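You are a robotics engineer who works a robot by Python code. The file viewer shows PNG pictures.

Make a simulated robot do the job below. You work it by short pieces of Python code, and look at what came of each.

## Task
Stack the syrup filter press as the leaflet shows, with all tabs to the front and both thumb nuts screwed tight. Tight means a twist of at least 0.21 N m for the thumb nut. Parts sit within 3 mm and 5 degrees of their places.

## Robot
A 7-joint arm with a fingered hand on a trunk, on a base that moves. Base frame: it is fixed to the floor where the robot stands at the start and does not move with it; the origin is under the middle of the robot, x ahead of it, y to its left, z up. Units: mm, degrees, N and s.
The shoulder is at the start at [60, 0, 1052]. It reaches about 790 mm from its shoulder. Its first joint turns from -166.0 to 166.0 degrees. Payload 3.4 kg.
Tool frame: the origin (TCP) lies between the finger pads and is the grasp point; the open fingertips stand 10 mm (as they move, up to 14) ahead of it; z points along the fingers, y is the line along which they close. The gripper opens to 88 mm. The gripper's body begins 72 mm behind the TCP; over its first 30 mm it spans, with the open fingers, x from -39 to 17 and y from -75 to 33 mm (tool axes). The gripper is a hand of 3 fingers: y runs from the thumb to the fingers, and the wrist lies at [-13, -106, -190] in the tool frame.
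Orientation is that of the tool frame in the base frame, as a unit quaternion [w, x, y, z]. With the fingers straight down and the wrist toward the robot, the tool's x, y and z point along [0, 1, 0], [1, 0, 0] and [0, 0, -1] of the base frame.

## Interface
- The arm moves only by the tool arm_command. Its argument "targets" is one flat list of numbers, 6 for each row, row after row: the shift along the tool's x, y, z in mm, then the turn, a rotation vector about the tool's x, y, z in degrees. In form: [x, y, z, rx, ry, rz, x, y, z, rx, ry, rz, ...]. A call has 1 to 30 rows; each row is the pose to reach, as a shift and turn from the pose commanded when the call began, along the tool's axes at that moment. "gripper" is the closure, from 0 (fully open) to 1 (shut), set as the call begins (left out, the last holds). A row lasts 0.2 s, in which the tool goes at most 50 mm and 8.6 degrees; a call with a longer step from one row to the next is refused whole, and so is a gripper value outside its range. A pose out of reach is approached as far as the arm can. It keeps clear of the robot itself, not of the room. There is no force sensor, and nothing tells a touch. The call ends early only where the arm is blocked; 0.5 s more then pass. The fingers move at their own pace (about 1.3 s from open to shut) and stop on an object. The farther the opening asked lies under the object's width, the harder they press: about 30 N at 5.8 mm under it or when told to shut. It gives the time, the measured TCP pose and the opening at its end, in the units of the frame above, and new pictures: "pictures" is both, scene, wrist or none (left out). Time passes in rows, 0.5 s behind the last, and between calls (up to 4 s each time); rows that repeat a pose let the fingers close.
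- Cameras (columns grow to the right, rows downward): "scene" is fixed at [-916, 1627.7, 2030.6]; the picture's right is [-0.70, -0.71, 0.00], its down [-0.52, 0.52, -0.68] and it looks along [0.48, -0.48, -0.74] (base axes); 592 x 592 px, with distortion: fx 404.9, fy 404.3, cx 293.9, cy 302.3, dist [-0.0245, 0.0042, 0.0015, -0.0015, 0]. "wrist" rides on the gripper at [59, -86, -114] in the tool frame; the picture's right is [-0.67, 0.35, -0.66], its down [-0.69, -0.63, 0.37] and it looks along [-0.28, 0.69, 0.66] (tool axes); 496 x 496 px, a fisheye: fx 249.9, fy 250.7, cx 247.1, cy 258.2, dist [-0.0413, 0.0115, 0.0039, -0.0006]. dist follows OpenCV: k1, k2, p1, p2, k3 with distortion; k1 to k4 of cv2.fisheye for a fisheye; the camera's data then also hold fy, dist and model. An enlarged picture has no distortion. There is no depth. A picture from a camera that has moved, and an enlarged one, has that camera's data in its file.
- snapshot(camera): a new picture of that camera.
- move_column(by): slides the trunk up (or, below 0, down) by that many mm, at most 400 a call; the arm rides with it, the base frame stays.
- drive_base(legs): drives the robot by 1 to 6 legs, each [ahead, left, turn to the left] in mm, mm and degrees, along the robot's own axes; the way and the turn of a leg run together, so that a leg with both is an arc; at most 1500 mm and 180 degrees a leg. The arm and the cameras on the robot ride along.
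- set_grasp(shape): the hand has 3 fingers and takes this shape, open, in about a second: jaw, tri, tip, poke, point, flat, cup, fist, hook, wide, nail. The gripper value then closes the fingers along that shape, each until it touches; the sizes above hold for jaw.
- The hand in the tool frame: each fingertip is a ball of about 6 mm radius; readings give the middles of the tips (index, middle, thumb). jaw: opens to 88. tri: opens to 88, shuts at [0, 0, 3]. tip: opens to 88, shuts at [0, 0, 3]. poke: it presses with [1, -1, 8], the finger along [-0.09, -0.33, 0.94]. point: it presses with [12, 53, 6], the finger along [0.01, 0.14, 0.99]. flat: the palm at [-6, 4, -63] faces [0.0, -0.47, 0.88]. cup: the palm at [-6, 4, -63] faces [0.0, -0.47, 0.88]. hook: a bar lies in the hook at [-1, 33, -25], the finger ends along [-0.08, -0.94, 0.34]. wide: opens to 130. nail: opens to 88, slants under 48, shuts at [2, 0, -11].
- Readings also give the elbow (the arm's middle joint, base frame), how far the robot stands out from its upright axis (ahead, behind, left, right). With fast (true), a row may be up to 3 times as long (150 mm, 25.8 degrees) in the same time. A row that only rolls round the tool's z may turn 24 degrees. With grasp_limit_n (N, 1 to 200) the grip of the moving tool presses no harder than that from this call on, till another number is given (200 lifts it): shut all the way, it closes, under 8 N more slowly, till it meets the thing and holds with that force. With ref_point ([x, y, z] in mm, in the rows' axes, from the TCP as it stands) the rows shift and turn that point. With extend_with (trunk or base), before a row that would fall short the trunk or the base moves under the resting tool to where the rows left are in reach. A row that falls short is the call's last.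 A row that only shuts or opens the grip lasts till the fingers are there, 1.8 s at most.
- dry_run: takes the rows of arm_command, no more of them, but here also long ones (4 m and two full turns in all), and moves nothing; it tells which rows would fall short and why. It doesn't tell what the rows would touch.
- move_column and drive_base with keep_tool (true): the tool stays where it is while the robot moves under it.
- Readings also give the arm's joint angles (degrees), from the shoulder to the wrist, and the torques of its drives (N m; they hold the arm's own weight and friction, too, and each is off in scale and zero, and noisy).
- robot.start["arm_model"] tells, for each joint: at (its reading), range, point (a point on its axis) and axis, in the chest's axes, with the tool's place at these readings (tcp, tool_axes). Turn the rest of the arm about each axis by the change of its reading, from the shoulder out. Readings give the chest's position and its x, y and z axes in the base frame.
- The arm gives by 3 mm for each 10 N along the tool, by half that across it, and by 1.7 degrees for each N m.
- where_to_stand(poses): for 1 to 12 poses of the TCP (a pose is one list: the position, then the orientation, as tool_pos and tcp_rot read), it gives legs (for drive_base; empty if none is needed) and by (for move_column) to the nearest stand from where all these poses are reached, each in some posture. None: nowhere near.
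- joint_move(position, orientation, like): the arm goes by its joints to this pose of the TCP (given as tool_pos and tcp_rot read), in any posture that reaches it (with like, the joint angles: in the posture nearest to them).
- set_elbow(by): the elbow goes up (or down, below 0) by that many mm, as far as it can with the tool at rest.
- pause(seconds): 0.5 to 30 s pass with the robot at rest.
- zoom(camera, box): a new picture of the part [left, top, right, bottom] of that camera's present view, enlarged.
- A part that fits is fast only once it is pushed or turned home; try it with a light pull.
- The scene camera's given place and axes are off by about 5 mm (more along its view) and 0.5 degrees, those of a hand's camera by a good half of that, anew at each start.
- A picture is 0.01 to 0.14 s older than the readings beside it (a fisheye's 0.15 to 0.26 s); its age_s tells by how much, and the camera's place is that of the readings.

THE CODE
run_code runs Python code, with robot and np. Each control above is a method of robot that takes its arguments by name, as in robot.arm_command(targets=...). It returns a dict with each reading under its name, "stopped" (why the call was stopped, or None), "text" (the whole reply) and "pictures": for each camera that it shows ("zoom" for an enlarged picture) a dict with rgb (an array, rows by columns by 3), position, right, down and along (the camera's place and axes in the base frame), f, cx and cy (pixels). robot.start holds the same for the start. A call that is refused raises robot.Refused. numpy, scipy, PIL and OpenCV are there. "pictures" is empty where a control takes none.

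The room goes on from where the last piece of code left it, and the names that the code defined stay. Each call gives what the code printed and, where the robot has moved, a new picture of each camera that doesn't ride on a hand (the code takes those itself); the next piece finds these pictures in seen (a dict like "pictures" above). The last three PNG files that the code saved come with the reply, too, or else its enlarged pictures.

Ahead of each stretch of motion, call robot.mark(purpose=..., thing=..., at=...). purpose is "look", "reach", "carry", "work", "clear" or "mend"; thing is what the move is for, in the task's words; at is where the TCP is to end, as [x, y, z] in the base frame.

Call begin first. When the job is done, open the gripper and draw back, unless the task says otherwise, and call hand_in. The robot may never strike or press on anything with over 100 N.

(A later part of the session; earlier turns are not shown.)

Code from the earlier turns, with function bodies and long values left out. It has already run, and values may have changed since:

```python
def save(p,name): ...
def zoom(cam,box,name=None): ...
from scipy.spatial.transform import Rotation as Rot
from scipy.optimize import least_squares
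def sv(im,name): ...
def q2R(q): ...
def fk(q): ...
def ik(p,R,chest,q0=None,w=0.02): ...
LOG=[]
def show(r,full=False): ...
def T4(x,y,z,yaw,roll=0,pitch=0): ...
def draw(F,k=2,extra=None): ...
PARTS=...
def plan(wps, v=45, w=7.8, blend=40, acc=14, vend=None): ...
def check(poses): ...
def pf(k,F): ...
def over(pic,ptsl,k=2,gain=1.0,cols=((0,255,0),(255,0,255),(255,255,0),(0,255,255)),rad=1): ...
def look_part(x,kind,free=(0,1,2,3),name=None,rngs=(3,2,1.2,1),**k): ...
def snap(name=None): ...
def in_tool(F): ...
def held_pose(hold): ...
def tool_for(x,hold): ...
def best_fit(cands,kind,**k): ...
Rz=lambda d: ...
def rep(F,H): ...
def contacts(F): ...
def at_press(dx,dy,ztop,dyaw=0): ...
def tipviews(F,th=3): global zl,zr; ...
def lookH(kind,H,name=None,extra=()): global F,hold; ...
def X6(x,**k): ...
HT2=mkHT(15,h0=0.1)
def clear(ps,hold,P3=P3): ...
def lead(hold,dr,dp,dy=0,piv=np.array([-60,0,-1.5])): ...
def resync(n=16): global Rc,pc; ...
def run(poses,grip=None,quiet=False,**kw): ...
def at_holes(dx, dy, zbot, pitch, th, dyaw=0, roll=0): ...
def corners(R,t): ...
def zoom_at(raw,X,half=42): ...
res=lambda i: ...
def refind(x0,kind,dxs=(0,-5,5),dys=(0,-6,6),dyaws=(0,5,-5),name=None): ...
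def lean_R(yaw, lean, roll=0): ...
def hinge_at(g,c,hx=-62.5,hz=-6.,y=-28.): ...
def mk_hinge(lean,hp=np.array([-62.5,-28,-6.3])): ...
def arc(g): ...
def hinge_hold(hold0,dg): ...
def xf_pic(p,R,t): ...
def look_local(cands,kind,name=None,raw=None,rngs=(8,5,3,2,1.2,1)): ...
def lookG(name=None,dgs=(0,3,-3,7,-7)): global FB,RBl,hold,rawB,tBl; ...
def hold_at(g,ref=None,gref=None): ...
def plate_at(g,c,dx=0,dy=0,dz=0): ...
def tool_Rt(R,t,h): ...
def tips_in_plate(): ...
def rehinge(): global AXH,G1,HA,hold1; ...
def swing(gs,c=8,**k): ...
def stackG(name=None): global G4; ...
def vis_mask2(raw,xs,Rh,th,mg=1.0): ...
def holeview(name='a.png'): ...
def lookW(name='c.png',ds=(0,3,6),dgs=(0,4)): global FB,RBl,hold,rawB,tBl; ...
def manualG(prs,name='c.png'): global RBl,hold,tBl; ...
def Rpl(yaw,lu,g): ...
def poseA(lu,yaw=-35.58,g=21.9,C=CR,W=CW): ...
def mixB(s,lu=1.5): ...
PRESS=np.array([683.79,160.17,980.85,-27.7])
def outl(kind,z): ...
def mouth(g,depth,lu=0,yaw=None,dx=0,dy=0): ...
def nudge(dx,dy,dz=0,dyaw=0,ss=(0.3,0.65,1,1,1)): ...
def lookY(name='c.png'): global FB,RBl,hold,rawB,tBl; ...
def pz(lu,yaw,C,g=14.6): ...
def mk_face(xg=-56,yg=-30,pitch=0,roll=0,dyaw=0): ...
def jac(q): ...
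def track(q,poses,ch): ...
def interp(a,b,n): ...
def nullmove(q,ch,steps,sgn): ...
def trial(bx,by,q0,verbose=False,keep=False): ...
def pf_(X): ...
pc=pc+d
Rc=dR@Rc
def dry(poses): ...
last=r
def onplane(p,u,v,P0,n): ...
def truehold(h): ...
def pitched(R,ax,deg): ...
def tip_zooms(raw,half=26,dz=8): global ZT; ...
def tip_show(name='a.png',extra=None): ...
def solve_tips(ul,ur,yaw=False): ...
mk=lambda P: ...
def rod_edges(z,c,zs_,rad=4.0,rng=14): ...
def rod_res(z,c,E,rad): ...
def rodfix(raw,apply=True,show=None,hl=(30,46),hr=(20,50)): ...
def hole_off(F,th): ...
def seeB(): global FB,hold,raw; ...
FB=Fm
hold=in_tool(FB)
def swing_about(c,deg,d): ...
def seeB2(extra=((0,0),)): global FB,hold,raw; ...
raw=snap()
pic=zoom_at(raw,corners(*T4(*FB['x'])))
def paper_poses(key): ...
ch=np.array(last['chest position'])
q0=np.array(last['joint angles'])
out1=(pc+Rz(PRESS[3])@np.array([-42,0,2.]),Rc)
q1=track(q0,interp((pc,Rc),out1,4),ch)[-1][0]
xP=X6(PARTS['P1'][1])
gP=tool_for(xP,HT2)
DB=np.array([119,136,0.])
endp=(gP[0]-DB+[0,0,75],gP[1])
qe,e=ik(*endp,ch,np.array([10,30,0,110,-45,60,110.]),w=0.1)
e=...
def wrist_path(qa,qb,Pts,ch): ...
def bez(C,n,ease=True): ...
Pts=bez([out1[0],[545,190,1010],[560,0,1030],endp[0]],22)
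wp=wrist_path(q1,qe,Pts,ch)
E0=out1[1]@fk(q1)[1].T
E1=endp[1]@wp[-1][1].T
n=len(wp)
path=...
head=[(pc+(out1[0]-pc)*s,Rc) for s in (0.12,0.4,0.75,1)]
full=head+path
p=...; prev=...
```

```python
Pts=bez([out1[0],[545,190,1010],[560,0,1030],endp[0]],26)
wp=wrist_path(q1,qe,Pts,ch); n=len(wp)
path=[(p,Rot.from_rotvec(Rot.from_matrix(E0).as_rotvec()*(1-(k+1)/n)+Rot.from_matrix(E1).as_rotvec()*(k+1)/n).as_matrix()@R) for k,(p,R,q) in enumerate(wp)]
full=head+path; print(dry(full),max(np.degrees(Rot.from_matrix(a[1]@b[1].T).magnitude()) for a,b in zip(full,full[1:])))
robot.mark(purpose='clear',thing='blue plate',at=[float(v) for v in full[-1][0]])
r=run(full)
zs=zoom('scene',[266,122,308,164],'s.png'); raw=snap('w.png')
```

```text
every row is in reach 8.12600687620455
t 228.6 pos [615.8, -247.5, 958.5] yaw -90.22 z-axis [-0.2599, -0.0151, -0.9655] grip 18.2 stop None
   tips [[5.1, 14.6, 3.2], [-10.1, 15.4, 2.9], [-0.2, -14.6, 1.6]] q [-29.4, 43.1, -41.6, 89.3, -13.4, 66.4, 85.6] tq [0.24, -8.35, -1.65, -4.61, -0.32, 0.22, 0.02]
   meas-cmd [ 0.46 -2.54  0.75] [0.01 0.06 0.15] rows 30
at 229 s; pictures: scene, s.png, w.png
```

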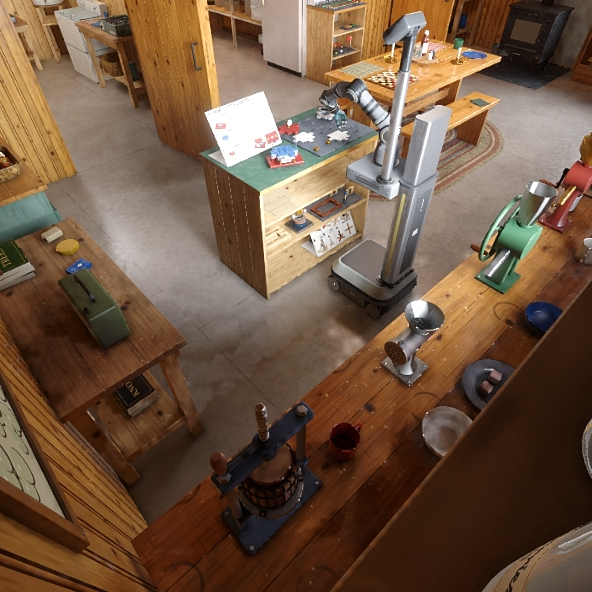

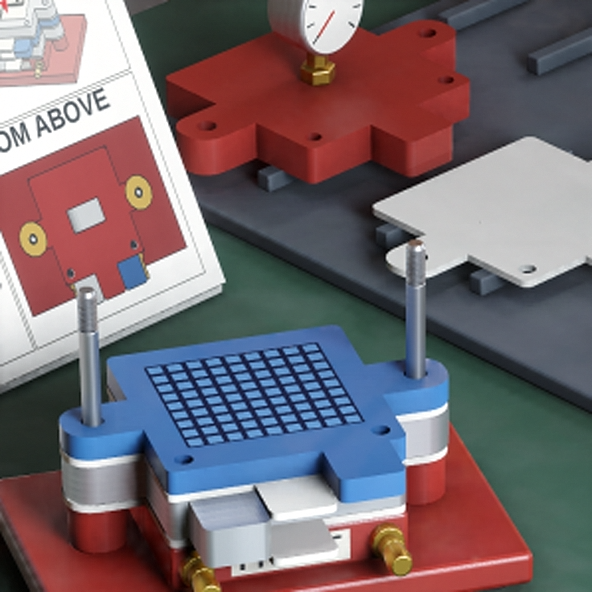

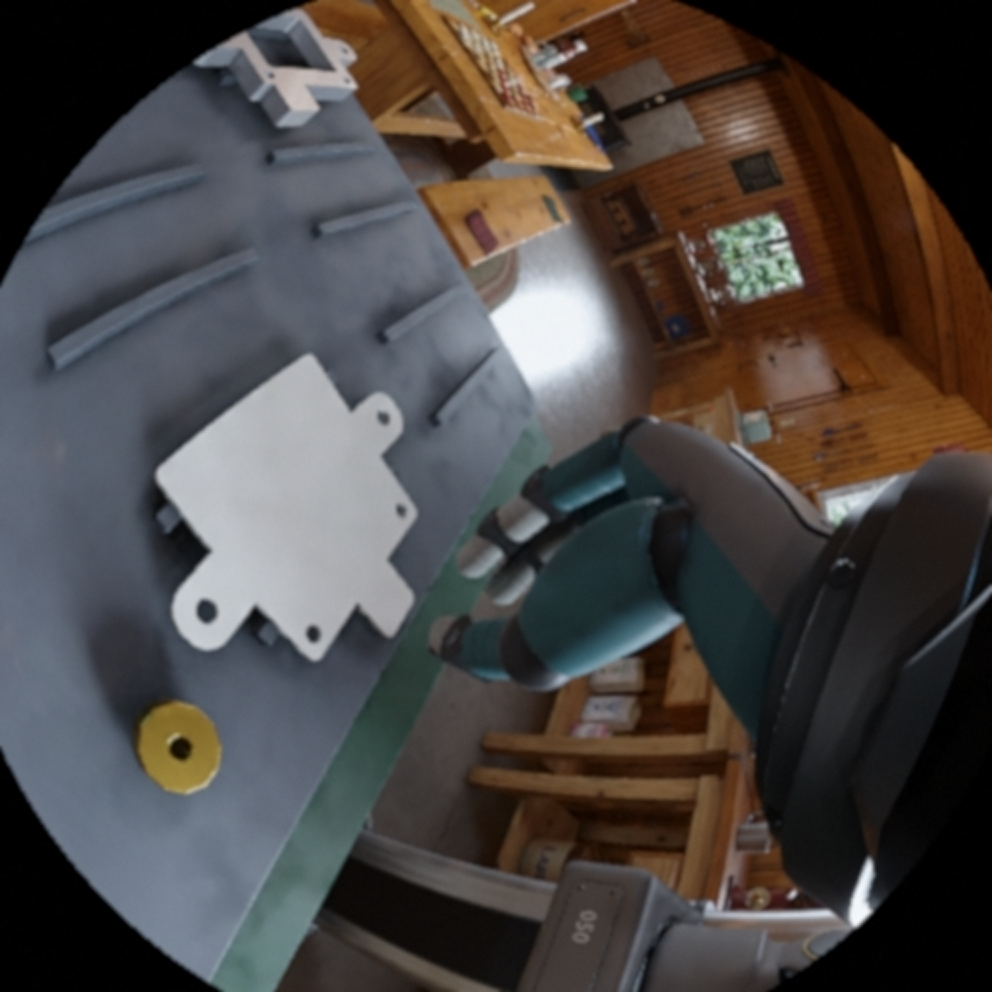

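```python
def drive(legs):
    global pc,Rc,last
    r=robot.drive_base(legs=legs); print(r['stopped'],r['robot x, y, heading'] if 'robot x, y, heading' in r else r['text'])
    d=np.array(r['tool_pos'])-np.array(last['tool_pos']); dR=q2R(r['tcp_rot'])@q2R(last['tcp_rot']).T
    pc=pc+d; Rc=dR@Rc; last=r; LOG.append(r); resync(); return r
robot.mark(purpose='reach',thing='filter paper',at=[float(v) for v in pc+[117,136,0]])
r=drive([[116.5,136.5,0.3]])
F=refind(PARTS['P1'][1],'paper',dxs=(0,-3,3),dys=(0,-3,3),dyaws=(0,),name='b.png')
print(PARTS)
```

```text
None [256.4, 2.5, -0.2]
resync 16 [-0.   -1.79  0.47  0.12 -0.02  0.14] rms 0.287275419732264 tips [5.0, 15.0, 3.9, -10.0, 15.2, 3.0, -0.1, -15.0, 2.2]
paper [ 794.69 -109.42  878.8    -0.74    0.2    -0.06] n 106 rms 0.09 bias 0.25
{'P1': ('paper', [np.float64(794.8114025134953), np.float64(-110.8791244461919), 879.6, -0.63]), 'P2': ('paper', [np.float64(656.0362946451062), np.float64(-278.4526267557022), 879.6, -0.63]), 'P3': ('paper', [936.9, -282.7, 879.3, -0.5]), 'P4': ('paper', [np.float64(791.2235420546168), np.float64(-448.96801547897), 879.6, -0.63]), 'F1': ('frame', [np.float64(793.0655068754844), np.float64(-279.8000411178428), 892.7, -0.63]), 'F2': ('frame', [np.float64(923.7596778917668), np.float64(-450.514680506842), 892.7, -0.63]), 'B': ('blue', [np.float64(654.2486659156611), np.float64(-447.3947224312849), 886.6, -0.63]), 'T': ('top', [np.float64(931.7457480064038), np.float64(-112.26082801368284), 892.6, -0.63])}
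at 230 s; pictures: scene, b.png
```

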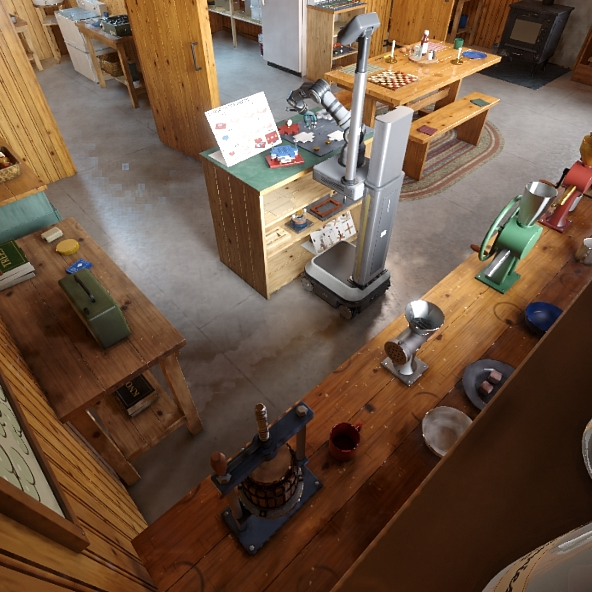

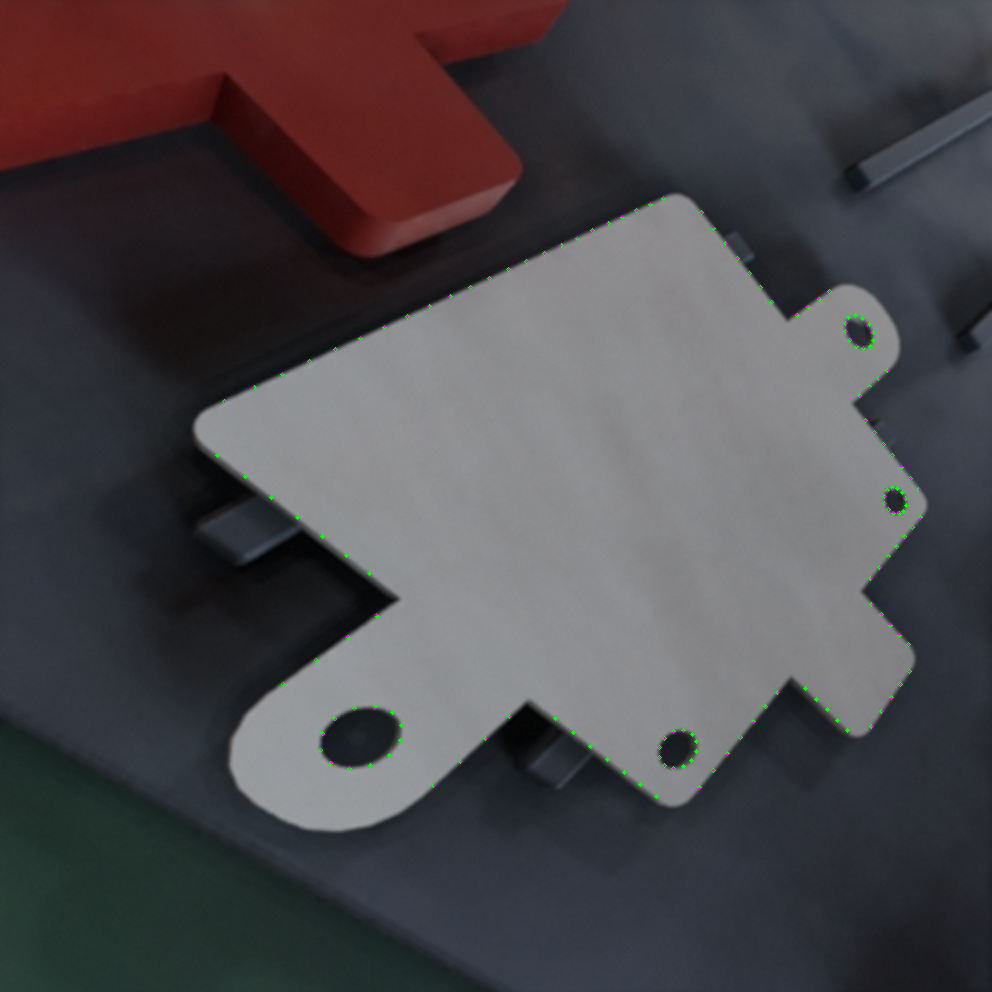

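```python
import linecache
ks=[k for k in linecache.cache if k.startswith('code')]
ks.sort(key=lambda k:int(k[4:]))
hit=[k for k in ks if 'HT2' in ''.join(linecache.cache[k][2])]
print(hit)
i0=ks.index(hit[0])
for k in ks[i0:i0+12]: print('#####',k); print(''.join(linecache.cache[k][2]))
```

```text
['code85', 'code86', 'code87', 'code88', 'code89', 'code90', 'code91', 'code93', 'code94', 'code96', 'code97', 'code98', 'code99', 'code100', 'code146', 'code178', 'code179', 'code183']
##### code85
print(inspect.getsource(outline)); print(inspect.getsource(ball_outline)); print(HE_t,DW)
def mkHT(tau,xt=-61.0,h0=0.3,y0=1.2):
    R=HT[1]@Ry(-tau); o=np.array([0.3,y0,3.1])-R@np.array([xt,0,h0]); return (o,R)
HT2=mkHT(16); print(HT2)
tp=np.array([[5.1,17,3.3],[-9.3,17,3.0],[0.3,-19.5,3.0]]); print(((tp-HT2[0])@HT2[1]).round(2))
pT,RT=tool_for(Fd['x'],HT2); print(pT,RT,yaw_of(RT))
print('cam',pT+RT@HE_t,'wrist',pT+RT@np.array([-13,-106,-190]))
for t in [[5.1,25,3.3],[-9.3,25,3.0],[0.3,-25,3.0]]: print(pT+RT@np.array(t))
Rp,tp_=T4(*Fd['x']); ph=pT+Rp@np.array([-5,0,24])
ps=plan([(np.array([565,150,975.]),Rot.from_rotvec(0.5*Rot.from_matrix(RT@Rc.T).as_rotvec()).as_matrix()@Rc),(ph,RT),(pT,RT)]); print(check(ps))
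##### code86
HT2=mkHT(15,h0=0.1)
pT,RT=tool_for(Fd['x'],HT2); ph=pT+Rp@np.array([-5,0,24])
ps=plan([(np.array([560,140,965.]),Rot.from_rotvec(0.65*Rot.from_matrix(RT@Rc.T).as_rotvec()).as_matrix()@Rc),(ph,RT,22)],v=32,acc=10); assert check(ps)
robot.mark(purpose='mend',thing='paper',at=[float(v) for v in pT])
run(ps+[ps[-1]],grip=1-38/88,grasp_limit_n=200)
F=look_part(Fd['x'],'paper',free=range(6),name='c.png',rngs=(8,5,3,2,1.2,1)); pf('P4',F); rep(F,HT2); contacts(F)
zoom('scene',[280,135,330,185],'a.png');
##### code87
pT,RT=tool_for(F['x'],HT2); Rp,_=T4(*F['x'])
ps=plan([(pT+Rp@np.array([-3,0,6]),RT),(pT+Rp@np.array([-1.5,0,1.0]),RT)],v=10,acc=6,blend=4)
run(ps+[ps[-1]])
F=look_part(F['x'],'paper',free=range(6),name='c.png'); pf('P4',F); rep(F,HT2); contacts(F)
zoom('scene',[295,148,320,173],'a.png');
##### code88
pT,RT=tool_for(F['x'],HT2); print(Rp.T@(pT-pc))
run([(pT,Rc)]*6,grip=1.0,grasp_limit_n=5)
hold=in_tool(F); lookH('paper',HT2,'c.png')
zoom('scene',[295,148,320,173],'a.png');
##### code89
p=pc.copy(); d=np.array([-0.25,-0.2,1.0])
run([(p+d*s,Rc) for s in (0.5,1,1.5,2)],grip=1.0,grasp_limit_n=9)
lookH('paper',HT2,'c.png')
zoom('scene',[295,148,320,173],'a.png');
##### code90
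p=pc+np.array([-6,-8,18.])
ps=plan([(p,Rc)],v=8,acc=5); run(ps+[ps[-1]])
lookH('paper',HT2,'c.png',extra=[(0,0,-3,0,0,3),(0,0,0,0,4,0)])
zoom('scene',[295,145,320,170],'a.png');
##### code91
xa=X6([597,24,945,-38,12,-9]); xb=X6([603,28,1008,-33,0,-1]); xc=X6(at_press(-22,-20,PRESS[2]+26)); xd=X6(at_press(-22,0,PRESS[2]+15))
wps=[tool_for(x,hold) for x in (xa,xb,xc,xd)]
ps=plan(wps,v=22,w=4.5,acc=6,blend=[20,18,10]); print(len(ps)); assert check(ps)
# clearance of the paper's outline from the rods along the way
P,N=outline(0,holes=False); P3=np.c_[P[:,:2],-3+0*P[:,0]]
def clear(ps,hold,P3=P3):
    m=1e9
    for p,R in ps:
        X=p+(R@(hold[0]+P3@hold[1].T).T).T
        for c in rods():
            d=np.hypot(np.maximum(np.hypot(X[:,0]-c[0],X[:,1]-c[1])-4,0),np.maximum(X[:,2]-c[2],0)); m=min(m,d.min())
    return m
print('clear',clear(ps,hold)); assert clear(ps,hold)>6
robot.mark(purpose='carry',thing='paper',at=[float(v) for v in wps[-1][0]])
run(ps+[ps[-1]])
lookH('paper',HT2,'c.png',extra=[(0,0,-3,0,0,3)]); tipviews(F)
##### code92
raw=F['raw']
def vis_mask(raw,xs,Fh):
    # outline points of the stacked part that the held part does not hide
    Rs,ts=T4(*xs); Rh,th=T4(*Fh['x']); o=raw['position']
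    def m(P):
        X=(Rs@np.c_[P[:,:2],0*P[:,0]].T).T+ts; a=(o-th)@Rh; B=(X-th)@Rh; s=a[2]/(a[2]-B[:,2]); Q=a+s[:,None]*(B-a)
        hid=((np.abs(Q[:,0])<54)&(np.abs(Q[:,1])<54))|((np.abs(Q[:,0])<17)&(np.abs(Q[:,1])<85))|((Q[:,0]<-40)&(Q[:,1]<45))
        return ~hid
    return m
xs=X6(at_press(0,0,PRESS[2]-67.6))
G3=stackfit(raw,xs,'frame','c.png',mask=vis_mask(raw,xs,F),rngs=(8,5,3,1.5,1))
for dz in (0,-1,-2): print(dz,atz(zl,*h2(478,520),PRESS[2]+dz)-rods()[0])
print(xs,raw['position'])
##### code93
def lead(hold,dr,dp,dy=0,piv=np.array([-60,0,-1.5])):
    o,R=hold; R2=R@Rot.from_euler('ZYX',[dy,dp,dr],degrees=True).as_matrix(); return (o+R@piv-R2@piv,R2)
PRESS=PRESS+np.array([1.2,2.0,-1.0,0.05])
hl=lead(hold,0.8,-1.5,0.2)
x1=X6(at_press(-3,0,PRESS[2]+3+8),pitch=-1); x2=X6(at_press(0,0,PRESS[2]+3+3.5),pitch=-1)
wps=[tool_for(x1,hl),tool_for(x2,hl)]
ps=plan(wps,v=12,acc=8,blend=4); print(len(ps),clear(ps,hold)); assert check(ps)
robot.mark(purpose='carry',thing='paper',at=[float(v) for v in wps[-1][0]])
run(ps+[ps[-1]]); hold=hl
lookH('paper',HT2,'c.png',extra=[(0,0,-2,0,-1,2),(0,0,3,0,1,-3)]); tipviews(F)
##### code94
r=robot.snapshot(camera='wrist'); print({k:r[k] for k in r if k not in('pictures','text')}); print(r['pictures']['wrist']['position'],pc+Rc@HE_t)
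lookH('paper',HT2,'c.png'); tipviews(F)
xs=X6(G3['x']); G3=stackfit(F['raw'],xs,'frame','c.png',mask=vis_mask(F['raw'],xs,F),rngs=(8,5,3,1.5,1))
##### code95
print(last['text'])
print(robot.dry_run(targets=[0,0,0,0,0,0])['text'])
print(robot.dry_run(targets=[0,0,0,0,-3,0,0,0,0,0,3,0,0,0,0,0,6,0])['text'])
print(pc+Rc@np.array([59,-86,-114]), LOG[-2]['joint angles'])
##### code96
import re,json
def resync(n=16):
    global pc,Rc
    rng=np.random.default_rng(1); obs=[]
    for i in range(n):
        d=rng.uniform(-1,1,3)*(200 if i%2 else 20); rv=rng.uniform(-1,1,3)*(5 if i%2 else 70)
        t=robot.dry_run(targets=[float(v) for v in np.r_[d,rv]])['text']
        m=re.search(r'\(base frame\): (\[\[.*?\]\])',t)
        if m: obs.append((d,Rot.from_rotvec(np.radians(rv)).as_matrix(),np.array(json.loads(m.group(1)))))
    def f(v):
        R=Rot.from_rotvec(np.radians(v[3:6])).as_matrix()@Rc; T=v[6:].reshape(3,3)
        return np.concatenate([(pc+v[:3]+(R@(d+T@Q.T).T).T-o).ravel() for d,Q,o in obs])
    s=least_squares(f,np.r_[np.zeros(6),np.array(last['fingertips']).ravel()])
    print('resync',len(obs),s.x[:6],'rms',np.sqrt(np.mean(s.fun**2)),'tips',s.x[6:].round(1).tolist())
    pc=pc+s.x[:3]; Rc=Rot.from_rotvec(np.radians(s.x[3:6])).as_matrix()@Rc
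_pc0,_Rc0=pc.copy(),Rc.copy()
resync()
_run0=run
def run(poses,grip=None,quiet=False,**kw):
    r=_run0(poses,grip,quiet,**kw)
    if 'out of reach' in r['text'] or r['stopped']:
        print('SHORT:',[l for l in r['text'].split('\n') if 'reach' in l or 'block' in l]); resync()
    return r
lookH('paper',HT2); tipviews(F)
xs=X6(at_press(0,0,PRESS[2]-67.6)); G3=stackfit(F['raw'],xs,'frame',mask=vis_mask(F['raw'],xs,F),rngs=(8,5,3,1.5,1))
at 230 s; pictures: none, as the robot has not moved
```

```python
xP=X6(F['x'][:4]); xP[2]=879.3; pT,RT=tool_for(xP,HT2); Rp,_=T4(*xP)
robot.mark(purpose='reach',thing='filter paper',at=[float(v) for v in pT])
ps=plan([(pT+Rp@np.array([-5,0,24]),RT,25),(pT+Rp@np.array([-3,0,2.5]),RT,9)],acc=7,blend=8); ps+=ps[-1:]*2; assert check(ps)
run(ps,grip=1-38/88,grasp_limit_n=200)
F=look_part(xP,'paper',free=range(6),name='c.png',rngs=(8,5,3,2,1.2,1)); pf('P1',F); rep(F,HT2); contacts(F)
print(Rp.T@(tool_for(F['x'],HT2)[0]-pc))
```

```text
t 232.9 pos [731.1, -109.5, 886.4] yaw -90.22 z-axis [-0.2599, -0.0151, -0.9655] grip 36.2 stop None
   tips [[5.6, 25.9, 4.3], [-10.3, 24.9, 2.7], [0.0, -26.2, 2.0]] q [-27.8, 51.6, -38.4, 90.5, -10.7, 58.4, 90.0] tq [-0.92, -8.82, -1.84, -3.63, -0.31, 0.24, 0.02]
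   meas-cmd [-0.12 -2.15  1.45] [0.01 0.06 0.26] rows 9
P1 [ 794.05 -109.86  878.64   -0.98    0.08   -0.06] n 129 rms 0.09 bias 0.25
   in tool [ 62.35   1.88 -10.14] rot vs wanted (roll,pitch,yaw) [ 0.08 -0.06 -0.25]
   tips in part frame [[-58.3, -24.5, 1.2], [-73.3, -23.5, 6.9], [-63.6, 27.6, 4.0]]
[ 2.37 -0.19 -3.22]
at 233 s; pictures: scene, c.png
```

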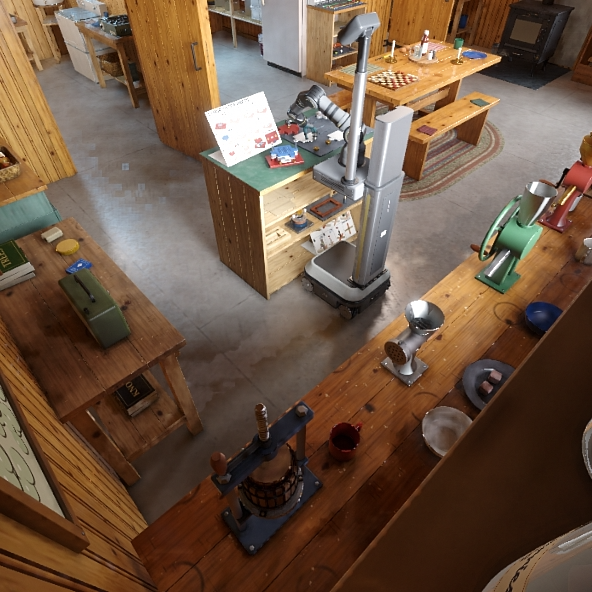

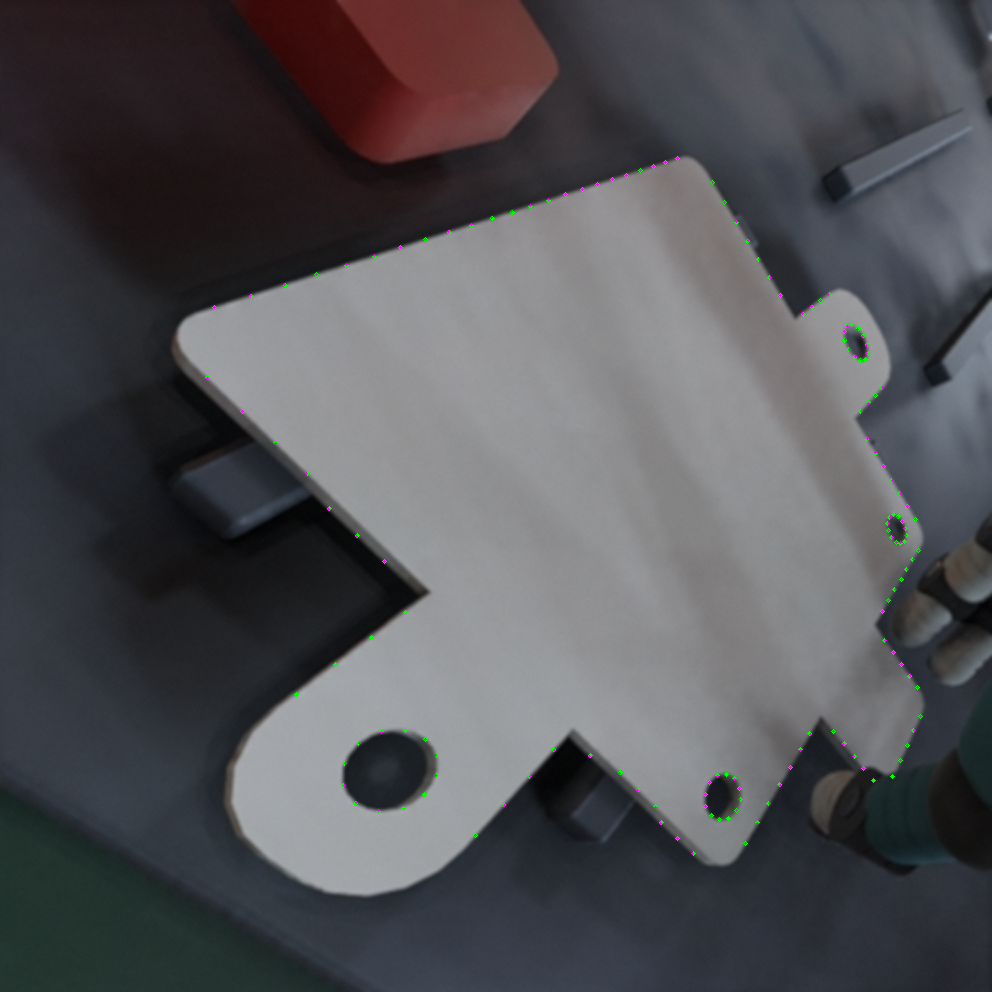

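```python
def paper_close(key):
    global F,hold
    pT,RT=tool_for(F['x'],HT2)
    run([(pT,Rc)]*2,quiet=True)
    F=look_part(F['x'],'paper',free=range(6)); pf(key,F); contacts(F)
    pT,RT=tool_for(F['x'],HT2); print('rest',Rp.T@(pT-pc))
    run([(pT,Rc)]*6,grip=1.0,grasp_limit_n=5)
    hold=in_tool(F); lookH('paper',HT2,'c.png')
paper_close('P1')
```

```text
P1 [ 795.11 -111.2   877.56   -1.      0.09   -0.07] n 129 rms 0.10 bias 0.25
   tips in part frame [[-57.0, -23.4, -0.9], [-72.0, -22.4, 4.8], [-62.3, 28.7, 1.8]]
rest [ 1.08 -1.3  -1.1 ]
t 234.9 pos [734.1, -109.1, 880.5] yaw -90.22 z-axis [-0.2599, -0.0151, -0.9655] grip 24.7 stop None
   tips [[6.3, 15.6, 3.0], [-10.4, 17.9, 3.6], [-0.5, -20.5, 2.0]] q [-27.3, 52.7, -38.0, 89.4, -10.4, 58.5, 90.1] tq [-0.26, -9.14, -2.14, -3.57, -0.33, 0.18, -0.01]
   meas-cmd [-0.54 -0.21 -0.13] [0.01 0.06 0.26] rows 6
paper [ 795.67 -108.5   878.83    0.05    0.08    0.03] n 119 rms 0.11 bias 0.25
   in tool [ 59.41  -0.93 -14.07] rot vs wanted (roll,pitch,yaw) [0.08 0.03 0.78]
   tips in part frame [[-55.9, -16.1, -2.5], [-72.2, -18.1, 1.3], [-61.8, 20.1, -0.4]]
at 235 s; pictures: scene, c.png
```

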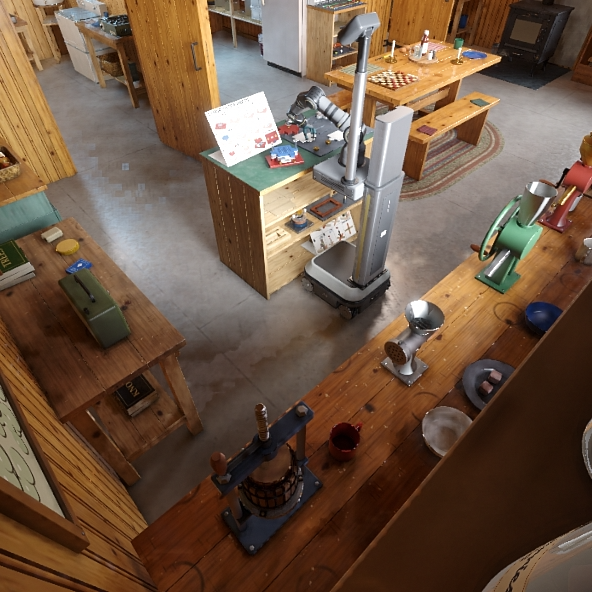

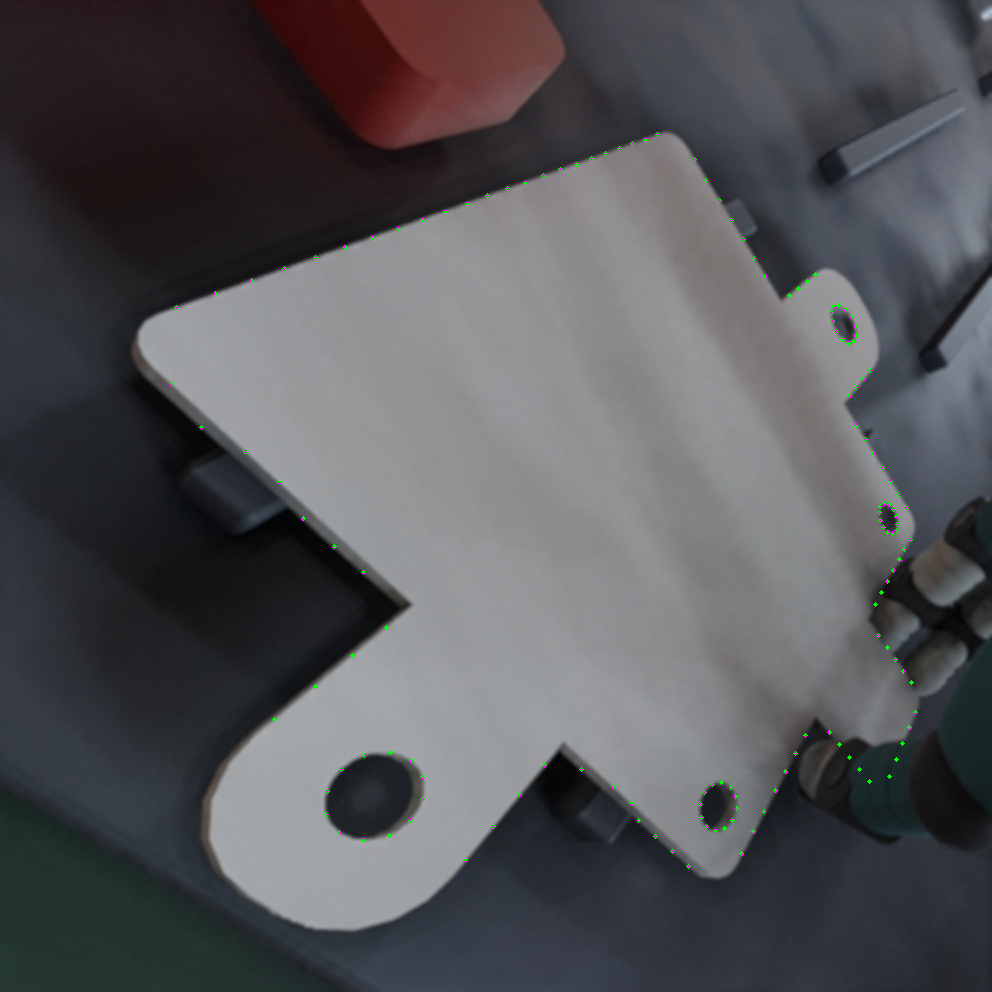

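```python
p=pc.copy(); d=np.array([-0.25,0,1.0])
robot.mark(purpose='carry',thing='filter paper',at=[float(v) for v in p+[-6,0,22]])
ps=[(p+d*s,Rc) for s in (0.5,1,1.5,2.2,4.5,9,15,20,22,22)]
run(ps,grip=1.0,grasp_limit_n=9)
F=best_fit([np.array(held_pose(lead(hold,dr,dp))) for dr,dp in [(0,0),(0,3),(0,6),(3,3),(-3,3),(4,7),(-4,7),(0,10)]],'paper'); pf('P1',F); rep(F,HT2); contacts(F); hold=in_tool(F); sv(draw(F),'c.png')
```

```text
t 237.1 pos [727.7, -107.9, 901.5] yaw -90.22 z-axis [-0.2599, -0.0151, -0.9655] grip 23.1 stop None
   tips [[5.5, 15.1, 4.4], [-8.5, 16.4, 2.7], [-0.1, -19.9, 2.3]] q [-28.9, 48.8, -39.5, 92.0, -11.5, 59.5, 89.4] tq [-0.69, -9.27, -2.19, -3.52, -0.39, 0.25, 0.01]
   meas-cmd [-1.44  0.99 -1.13] [0.01 0.06 0.26] rows 10
P1 [ 790.08 -108.67  902.82   -0.12   -2.41   -1.13] n 107 rms 0.14 bias 0.25
   in tool [ 58.8   -0.72 -15.96] rot vs wanted (roll,pitch,yaw) [-2.4  -1.14  0.6 ]
   tips in part frame [[-57.0, -15.4, -5.1], [-69.9, -16.7, 0.4], [-61.5, 19.6, -0.7]]
at 237 s; pictures: scene, c.png
```

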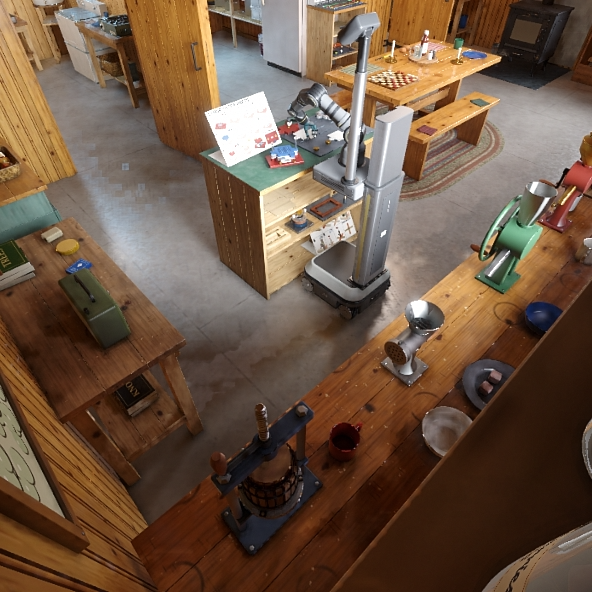

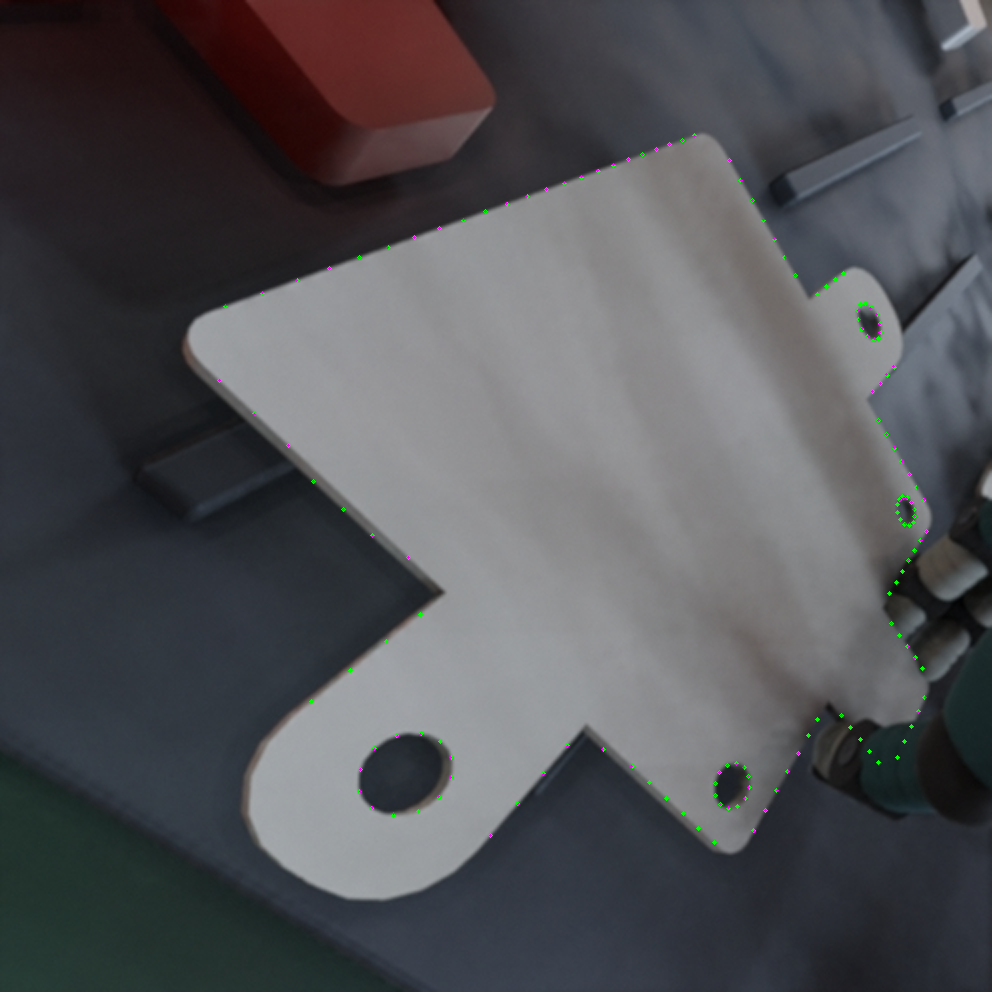

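```python
def seeP(c=((0,0),(0,-3),(0,3),(3,0),(-3,0),(-3,-3),(3,-3)),name=None):
    global F,hold
    F=best_fit([np.array(held_pose(lead(hold,dr,dp))) for dr,dp in c],'paper'); pf('paper',F); rep(F,HT2); contacts(F); hold=in_tool(F)
    if name: sv(draw(F),name)
r=robot.pause(seconds=1.0); last=r; show(r); seeP()
z=zoom_at(F['raw'],(pc+Rc@np.array([0,0,0.]))[None],half=40); sv(over(z,[],gain=1.6),'a.png')
```

```text
t 238.1 pos [727.7, -108.0, 901.5] yaw -90.22 z-axis [-0.2599, -0.0151, -0.9655] grip 23.1 stop None
   tips [[5.5, 15.1, 4.4], [-8.5, 16.4, 2.7], [-0.1, -19.9, 2.3]] q [-28.9, 48.8, -39.5, 92.0, -11.5, 59.6, 89.4] tq [-0.39, -8.87, -2.05, -3.81, -0.33, 0.19, -0.03]
paper [ 790.08 -108.74  902.79   -0.12   -2.45   -1.08] n 106 rms 0.12 bias 0.25
   in tool [ 58.81  -0.65 -15.93] rot vs wanted (roll,pitch,yaw) [-2.44 -1.09  0.59]
   tips in part frame [[-57.0, -15.3, -5.2], [-69.9, -16.7, 0.3], [-61.5, 19.6, -0.7]]
at 238 s; pictures: scene, a.png
```

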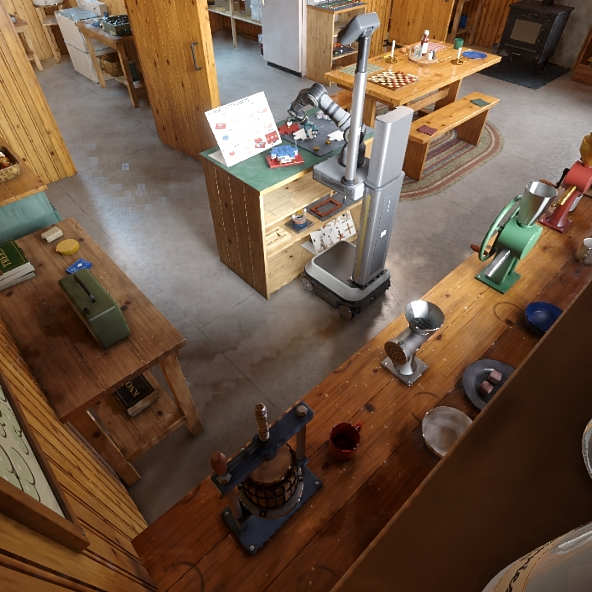

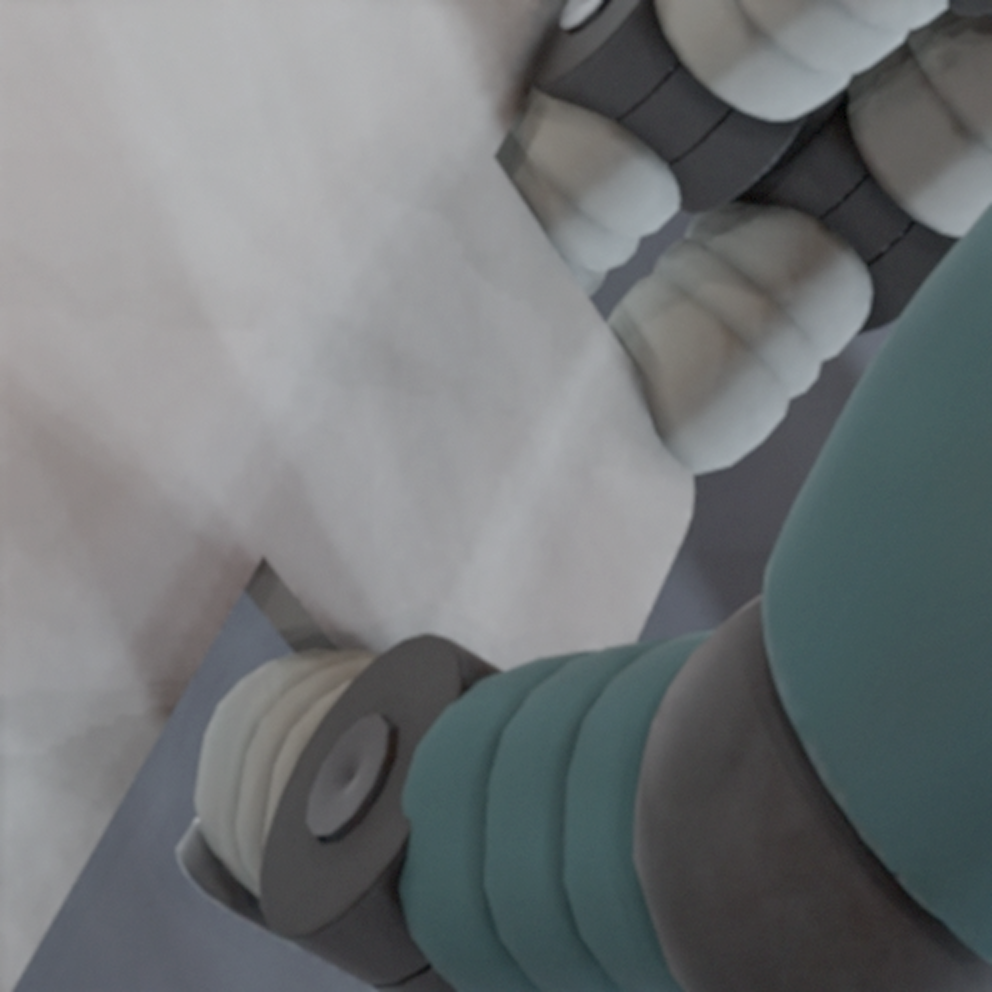

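```python
PRESS[:]=[683.3,159.6,980.8,-27.7]
x0=np.array(held_pose(hold))
xa=X6([778,-85,985,-3,-1,-3]); xb_=X6(at_press(0,-90,PRESS[2]+36,6),pitch=-4); xd=at_holes(-8,0,PRESS[2]+9,-5,3)
wps=[tool_for(x,hold) for x in (xa,xb_,X6(at_press(-8,-12,PRESS[2]+26),pitch=-5),xd)]
ps=plan(wps,v=24,w=4.5,acc=6,blend=[50,40,12]); ps+=ps[-1:]*2; print(len(ps),clear(ps,hold))
TP=np.array([[5,16,3.],[-9,17,3],[0,-20,3]]); print('tips clear',clear(ps,(np.zeros(3),np.eye(3)),TP+[0,0,6]))
ch=np.array(last['chest position']); o=track(np.array(last['joint angles']),ps+interp(ps[-1],(ps[-1][0]-[0,0,55],ps[-1][1]),3),ch); print(o[-4][0].round(0),o[-1][0].round(0),(fk(o[-4][0])[2][3]+ch).round(0)); print(dry(ps))
```

```text
22 10.177492837221479
tips clear 37.75467409065058
[-62.  38. -37.  87.   8.  97. 137.] [-61.  44. -35.  89.  11.  90. 137.] [ 421.  156. 1291.]
every row is in reach
at 238 s; pictures: scene
```

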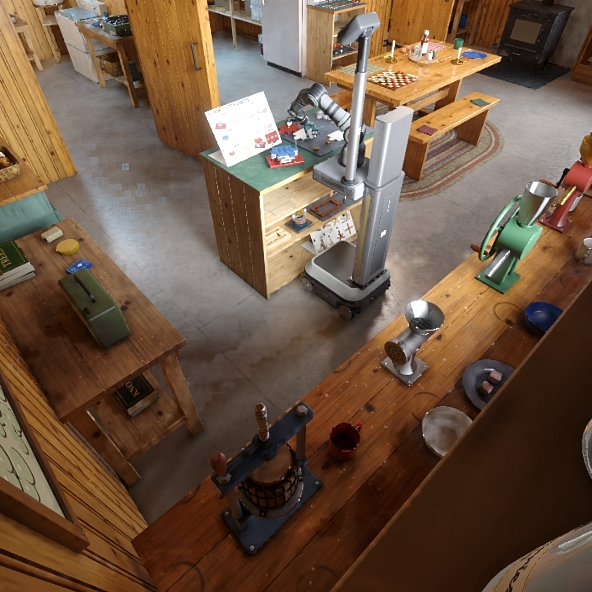

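```python
xa=X6([778,-85,985,-3,-1,-2]); xb_=X6(at_press(0,-90,PRESS[2]+34,6),pitch=-2); xd=at_holes(-5,0,PRESS[2]+8,-1.5,3)
wps=[tool_for(x,hold) for x in (xa,xb_,X6(at_press(-6,-12,PRESS[2]+24),pitch=-2),xd)]
ps=plan(wps,v=24,w=4.5,acc=6,blend=[50,40,12]); ps+=ps[-1:]*2; print(len(ps),clear(ps,hold)); assert check(ps)
robot.mark(purpose='carry',thing='filter paper',at=[float(v) for v in ps[-1][0]])
run(ps); seeP(name='c.png'); tipviews(F)
```

```text
22 9.247967172056097
t 242.5 pos [624.7, 189.5, 991.3] yaw -117.83 z-axis [-0.2113, 0.1378, -0.9677] grip 23.7 stop None
   tips [[6.4, 14.3, 3.1], [-8.5, 16.4, 2.7], [-0.1, -19.9, 2.3]] q [-58.6, 38.4, -34.9, 84.6, 8.7, 99.6, 134.2] tq [-0.04, -8.24, -1.18, -4.97, -0.18, 0.39, 0.02]
   meas-cmd [-0.01 -0.5   0.12] [-0.12  0.01  0.17] rows 22
paper [679.64 162.67 992.17 -26.98  -0.73  -1.3 ] n 106 rms 0.14 bias 0.25
   in tool [ 59.12  -1.68 -16.37] rot vs wanted (roll,pitch,yaw) [-3.16 -0.89  1.31]
   tips in part frame [[-56.3, -14.8, -4.9], [-70.6, -16.8, -0.5], [-61.7, 19.4, -1.0]]
   hole-rod in press axes [-5.44  0.97  7.5 ]
   hole-rod in press axes [-3.76  0.99  9.24]
at 243 s; pictures: scene, c.png, a.png, b.png
```

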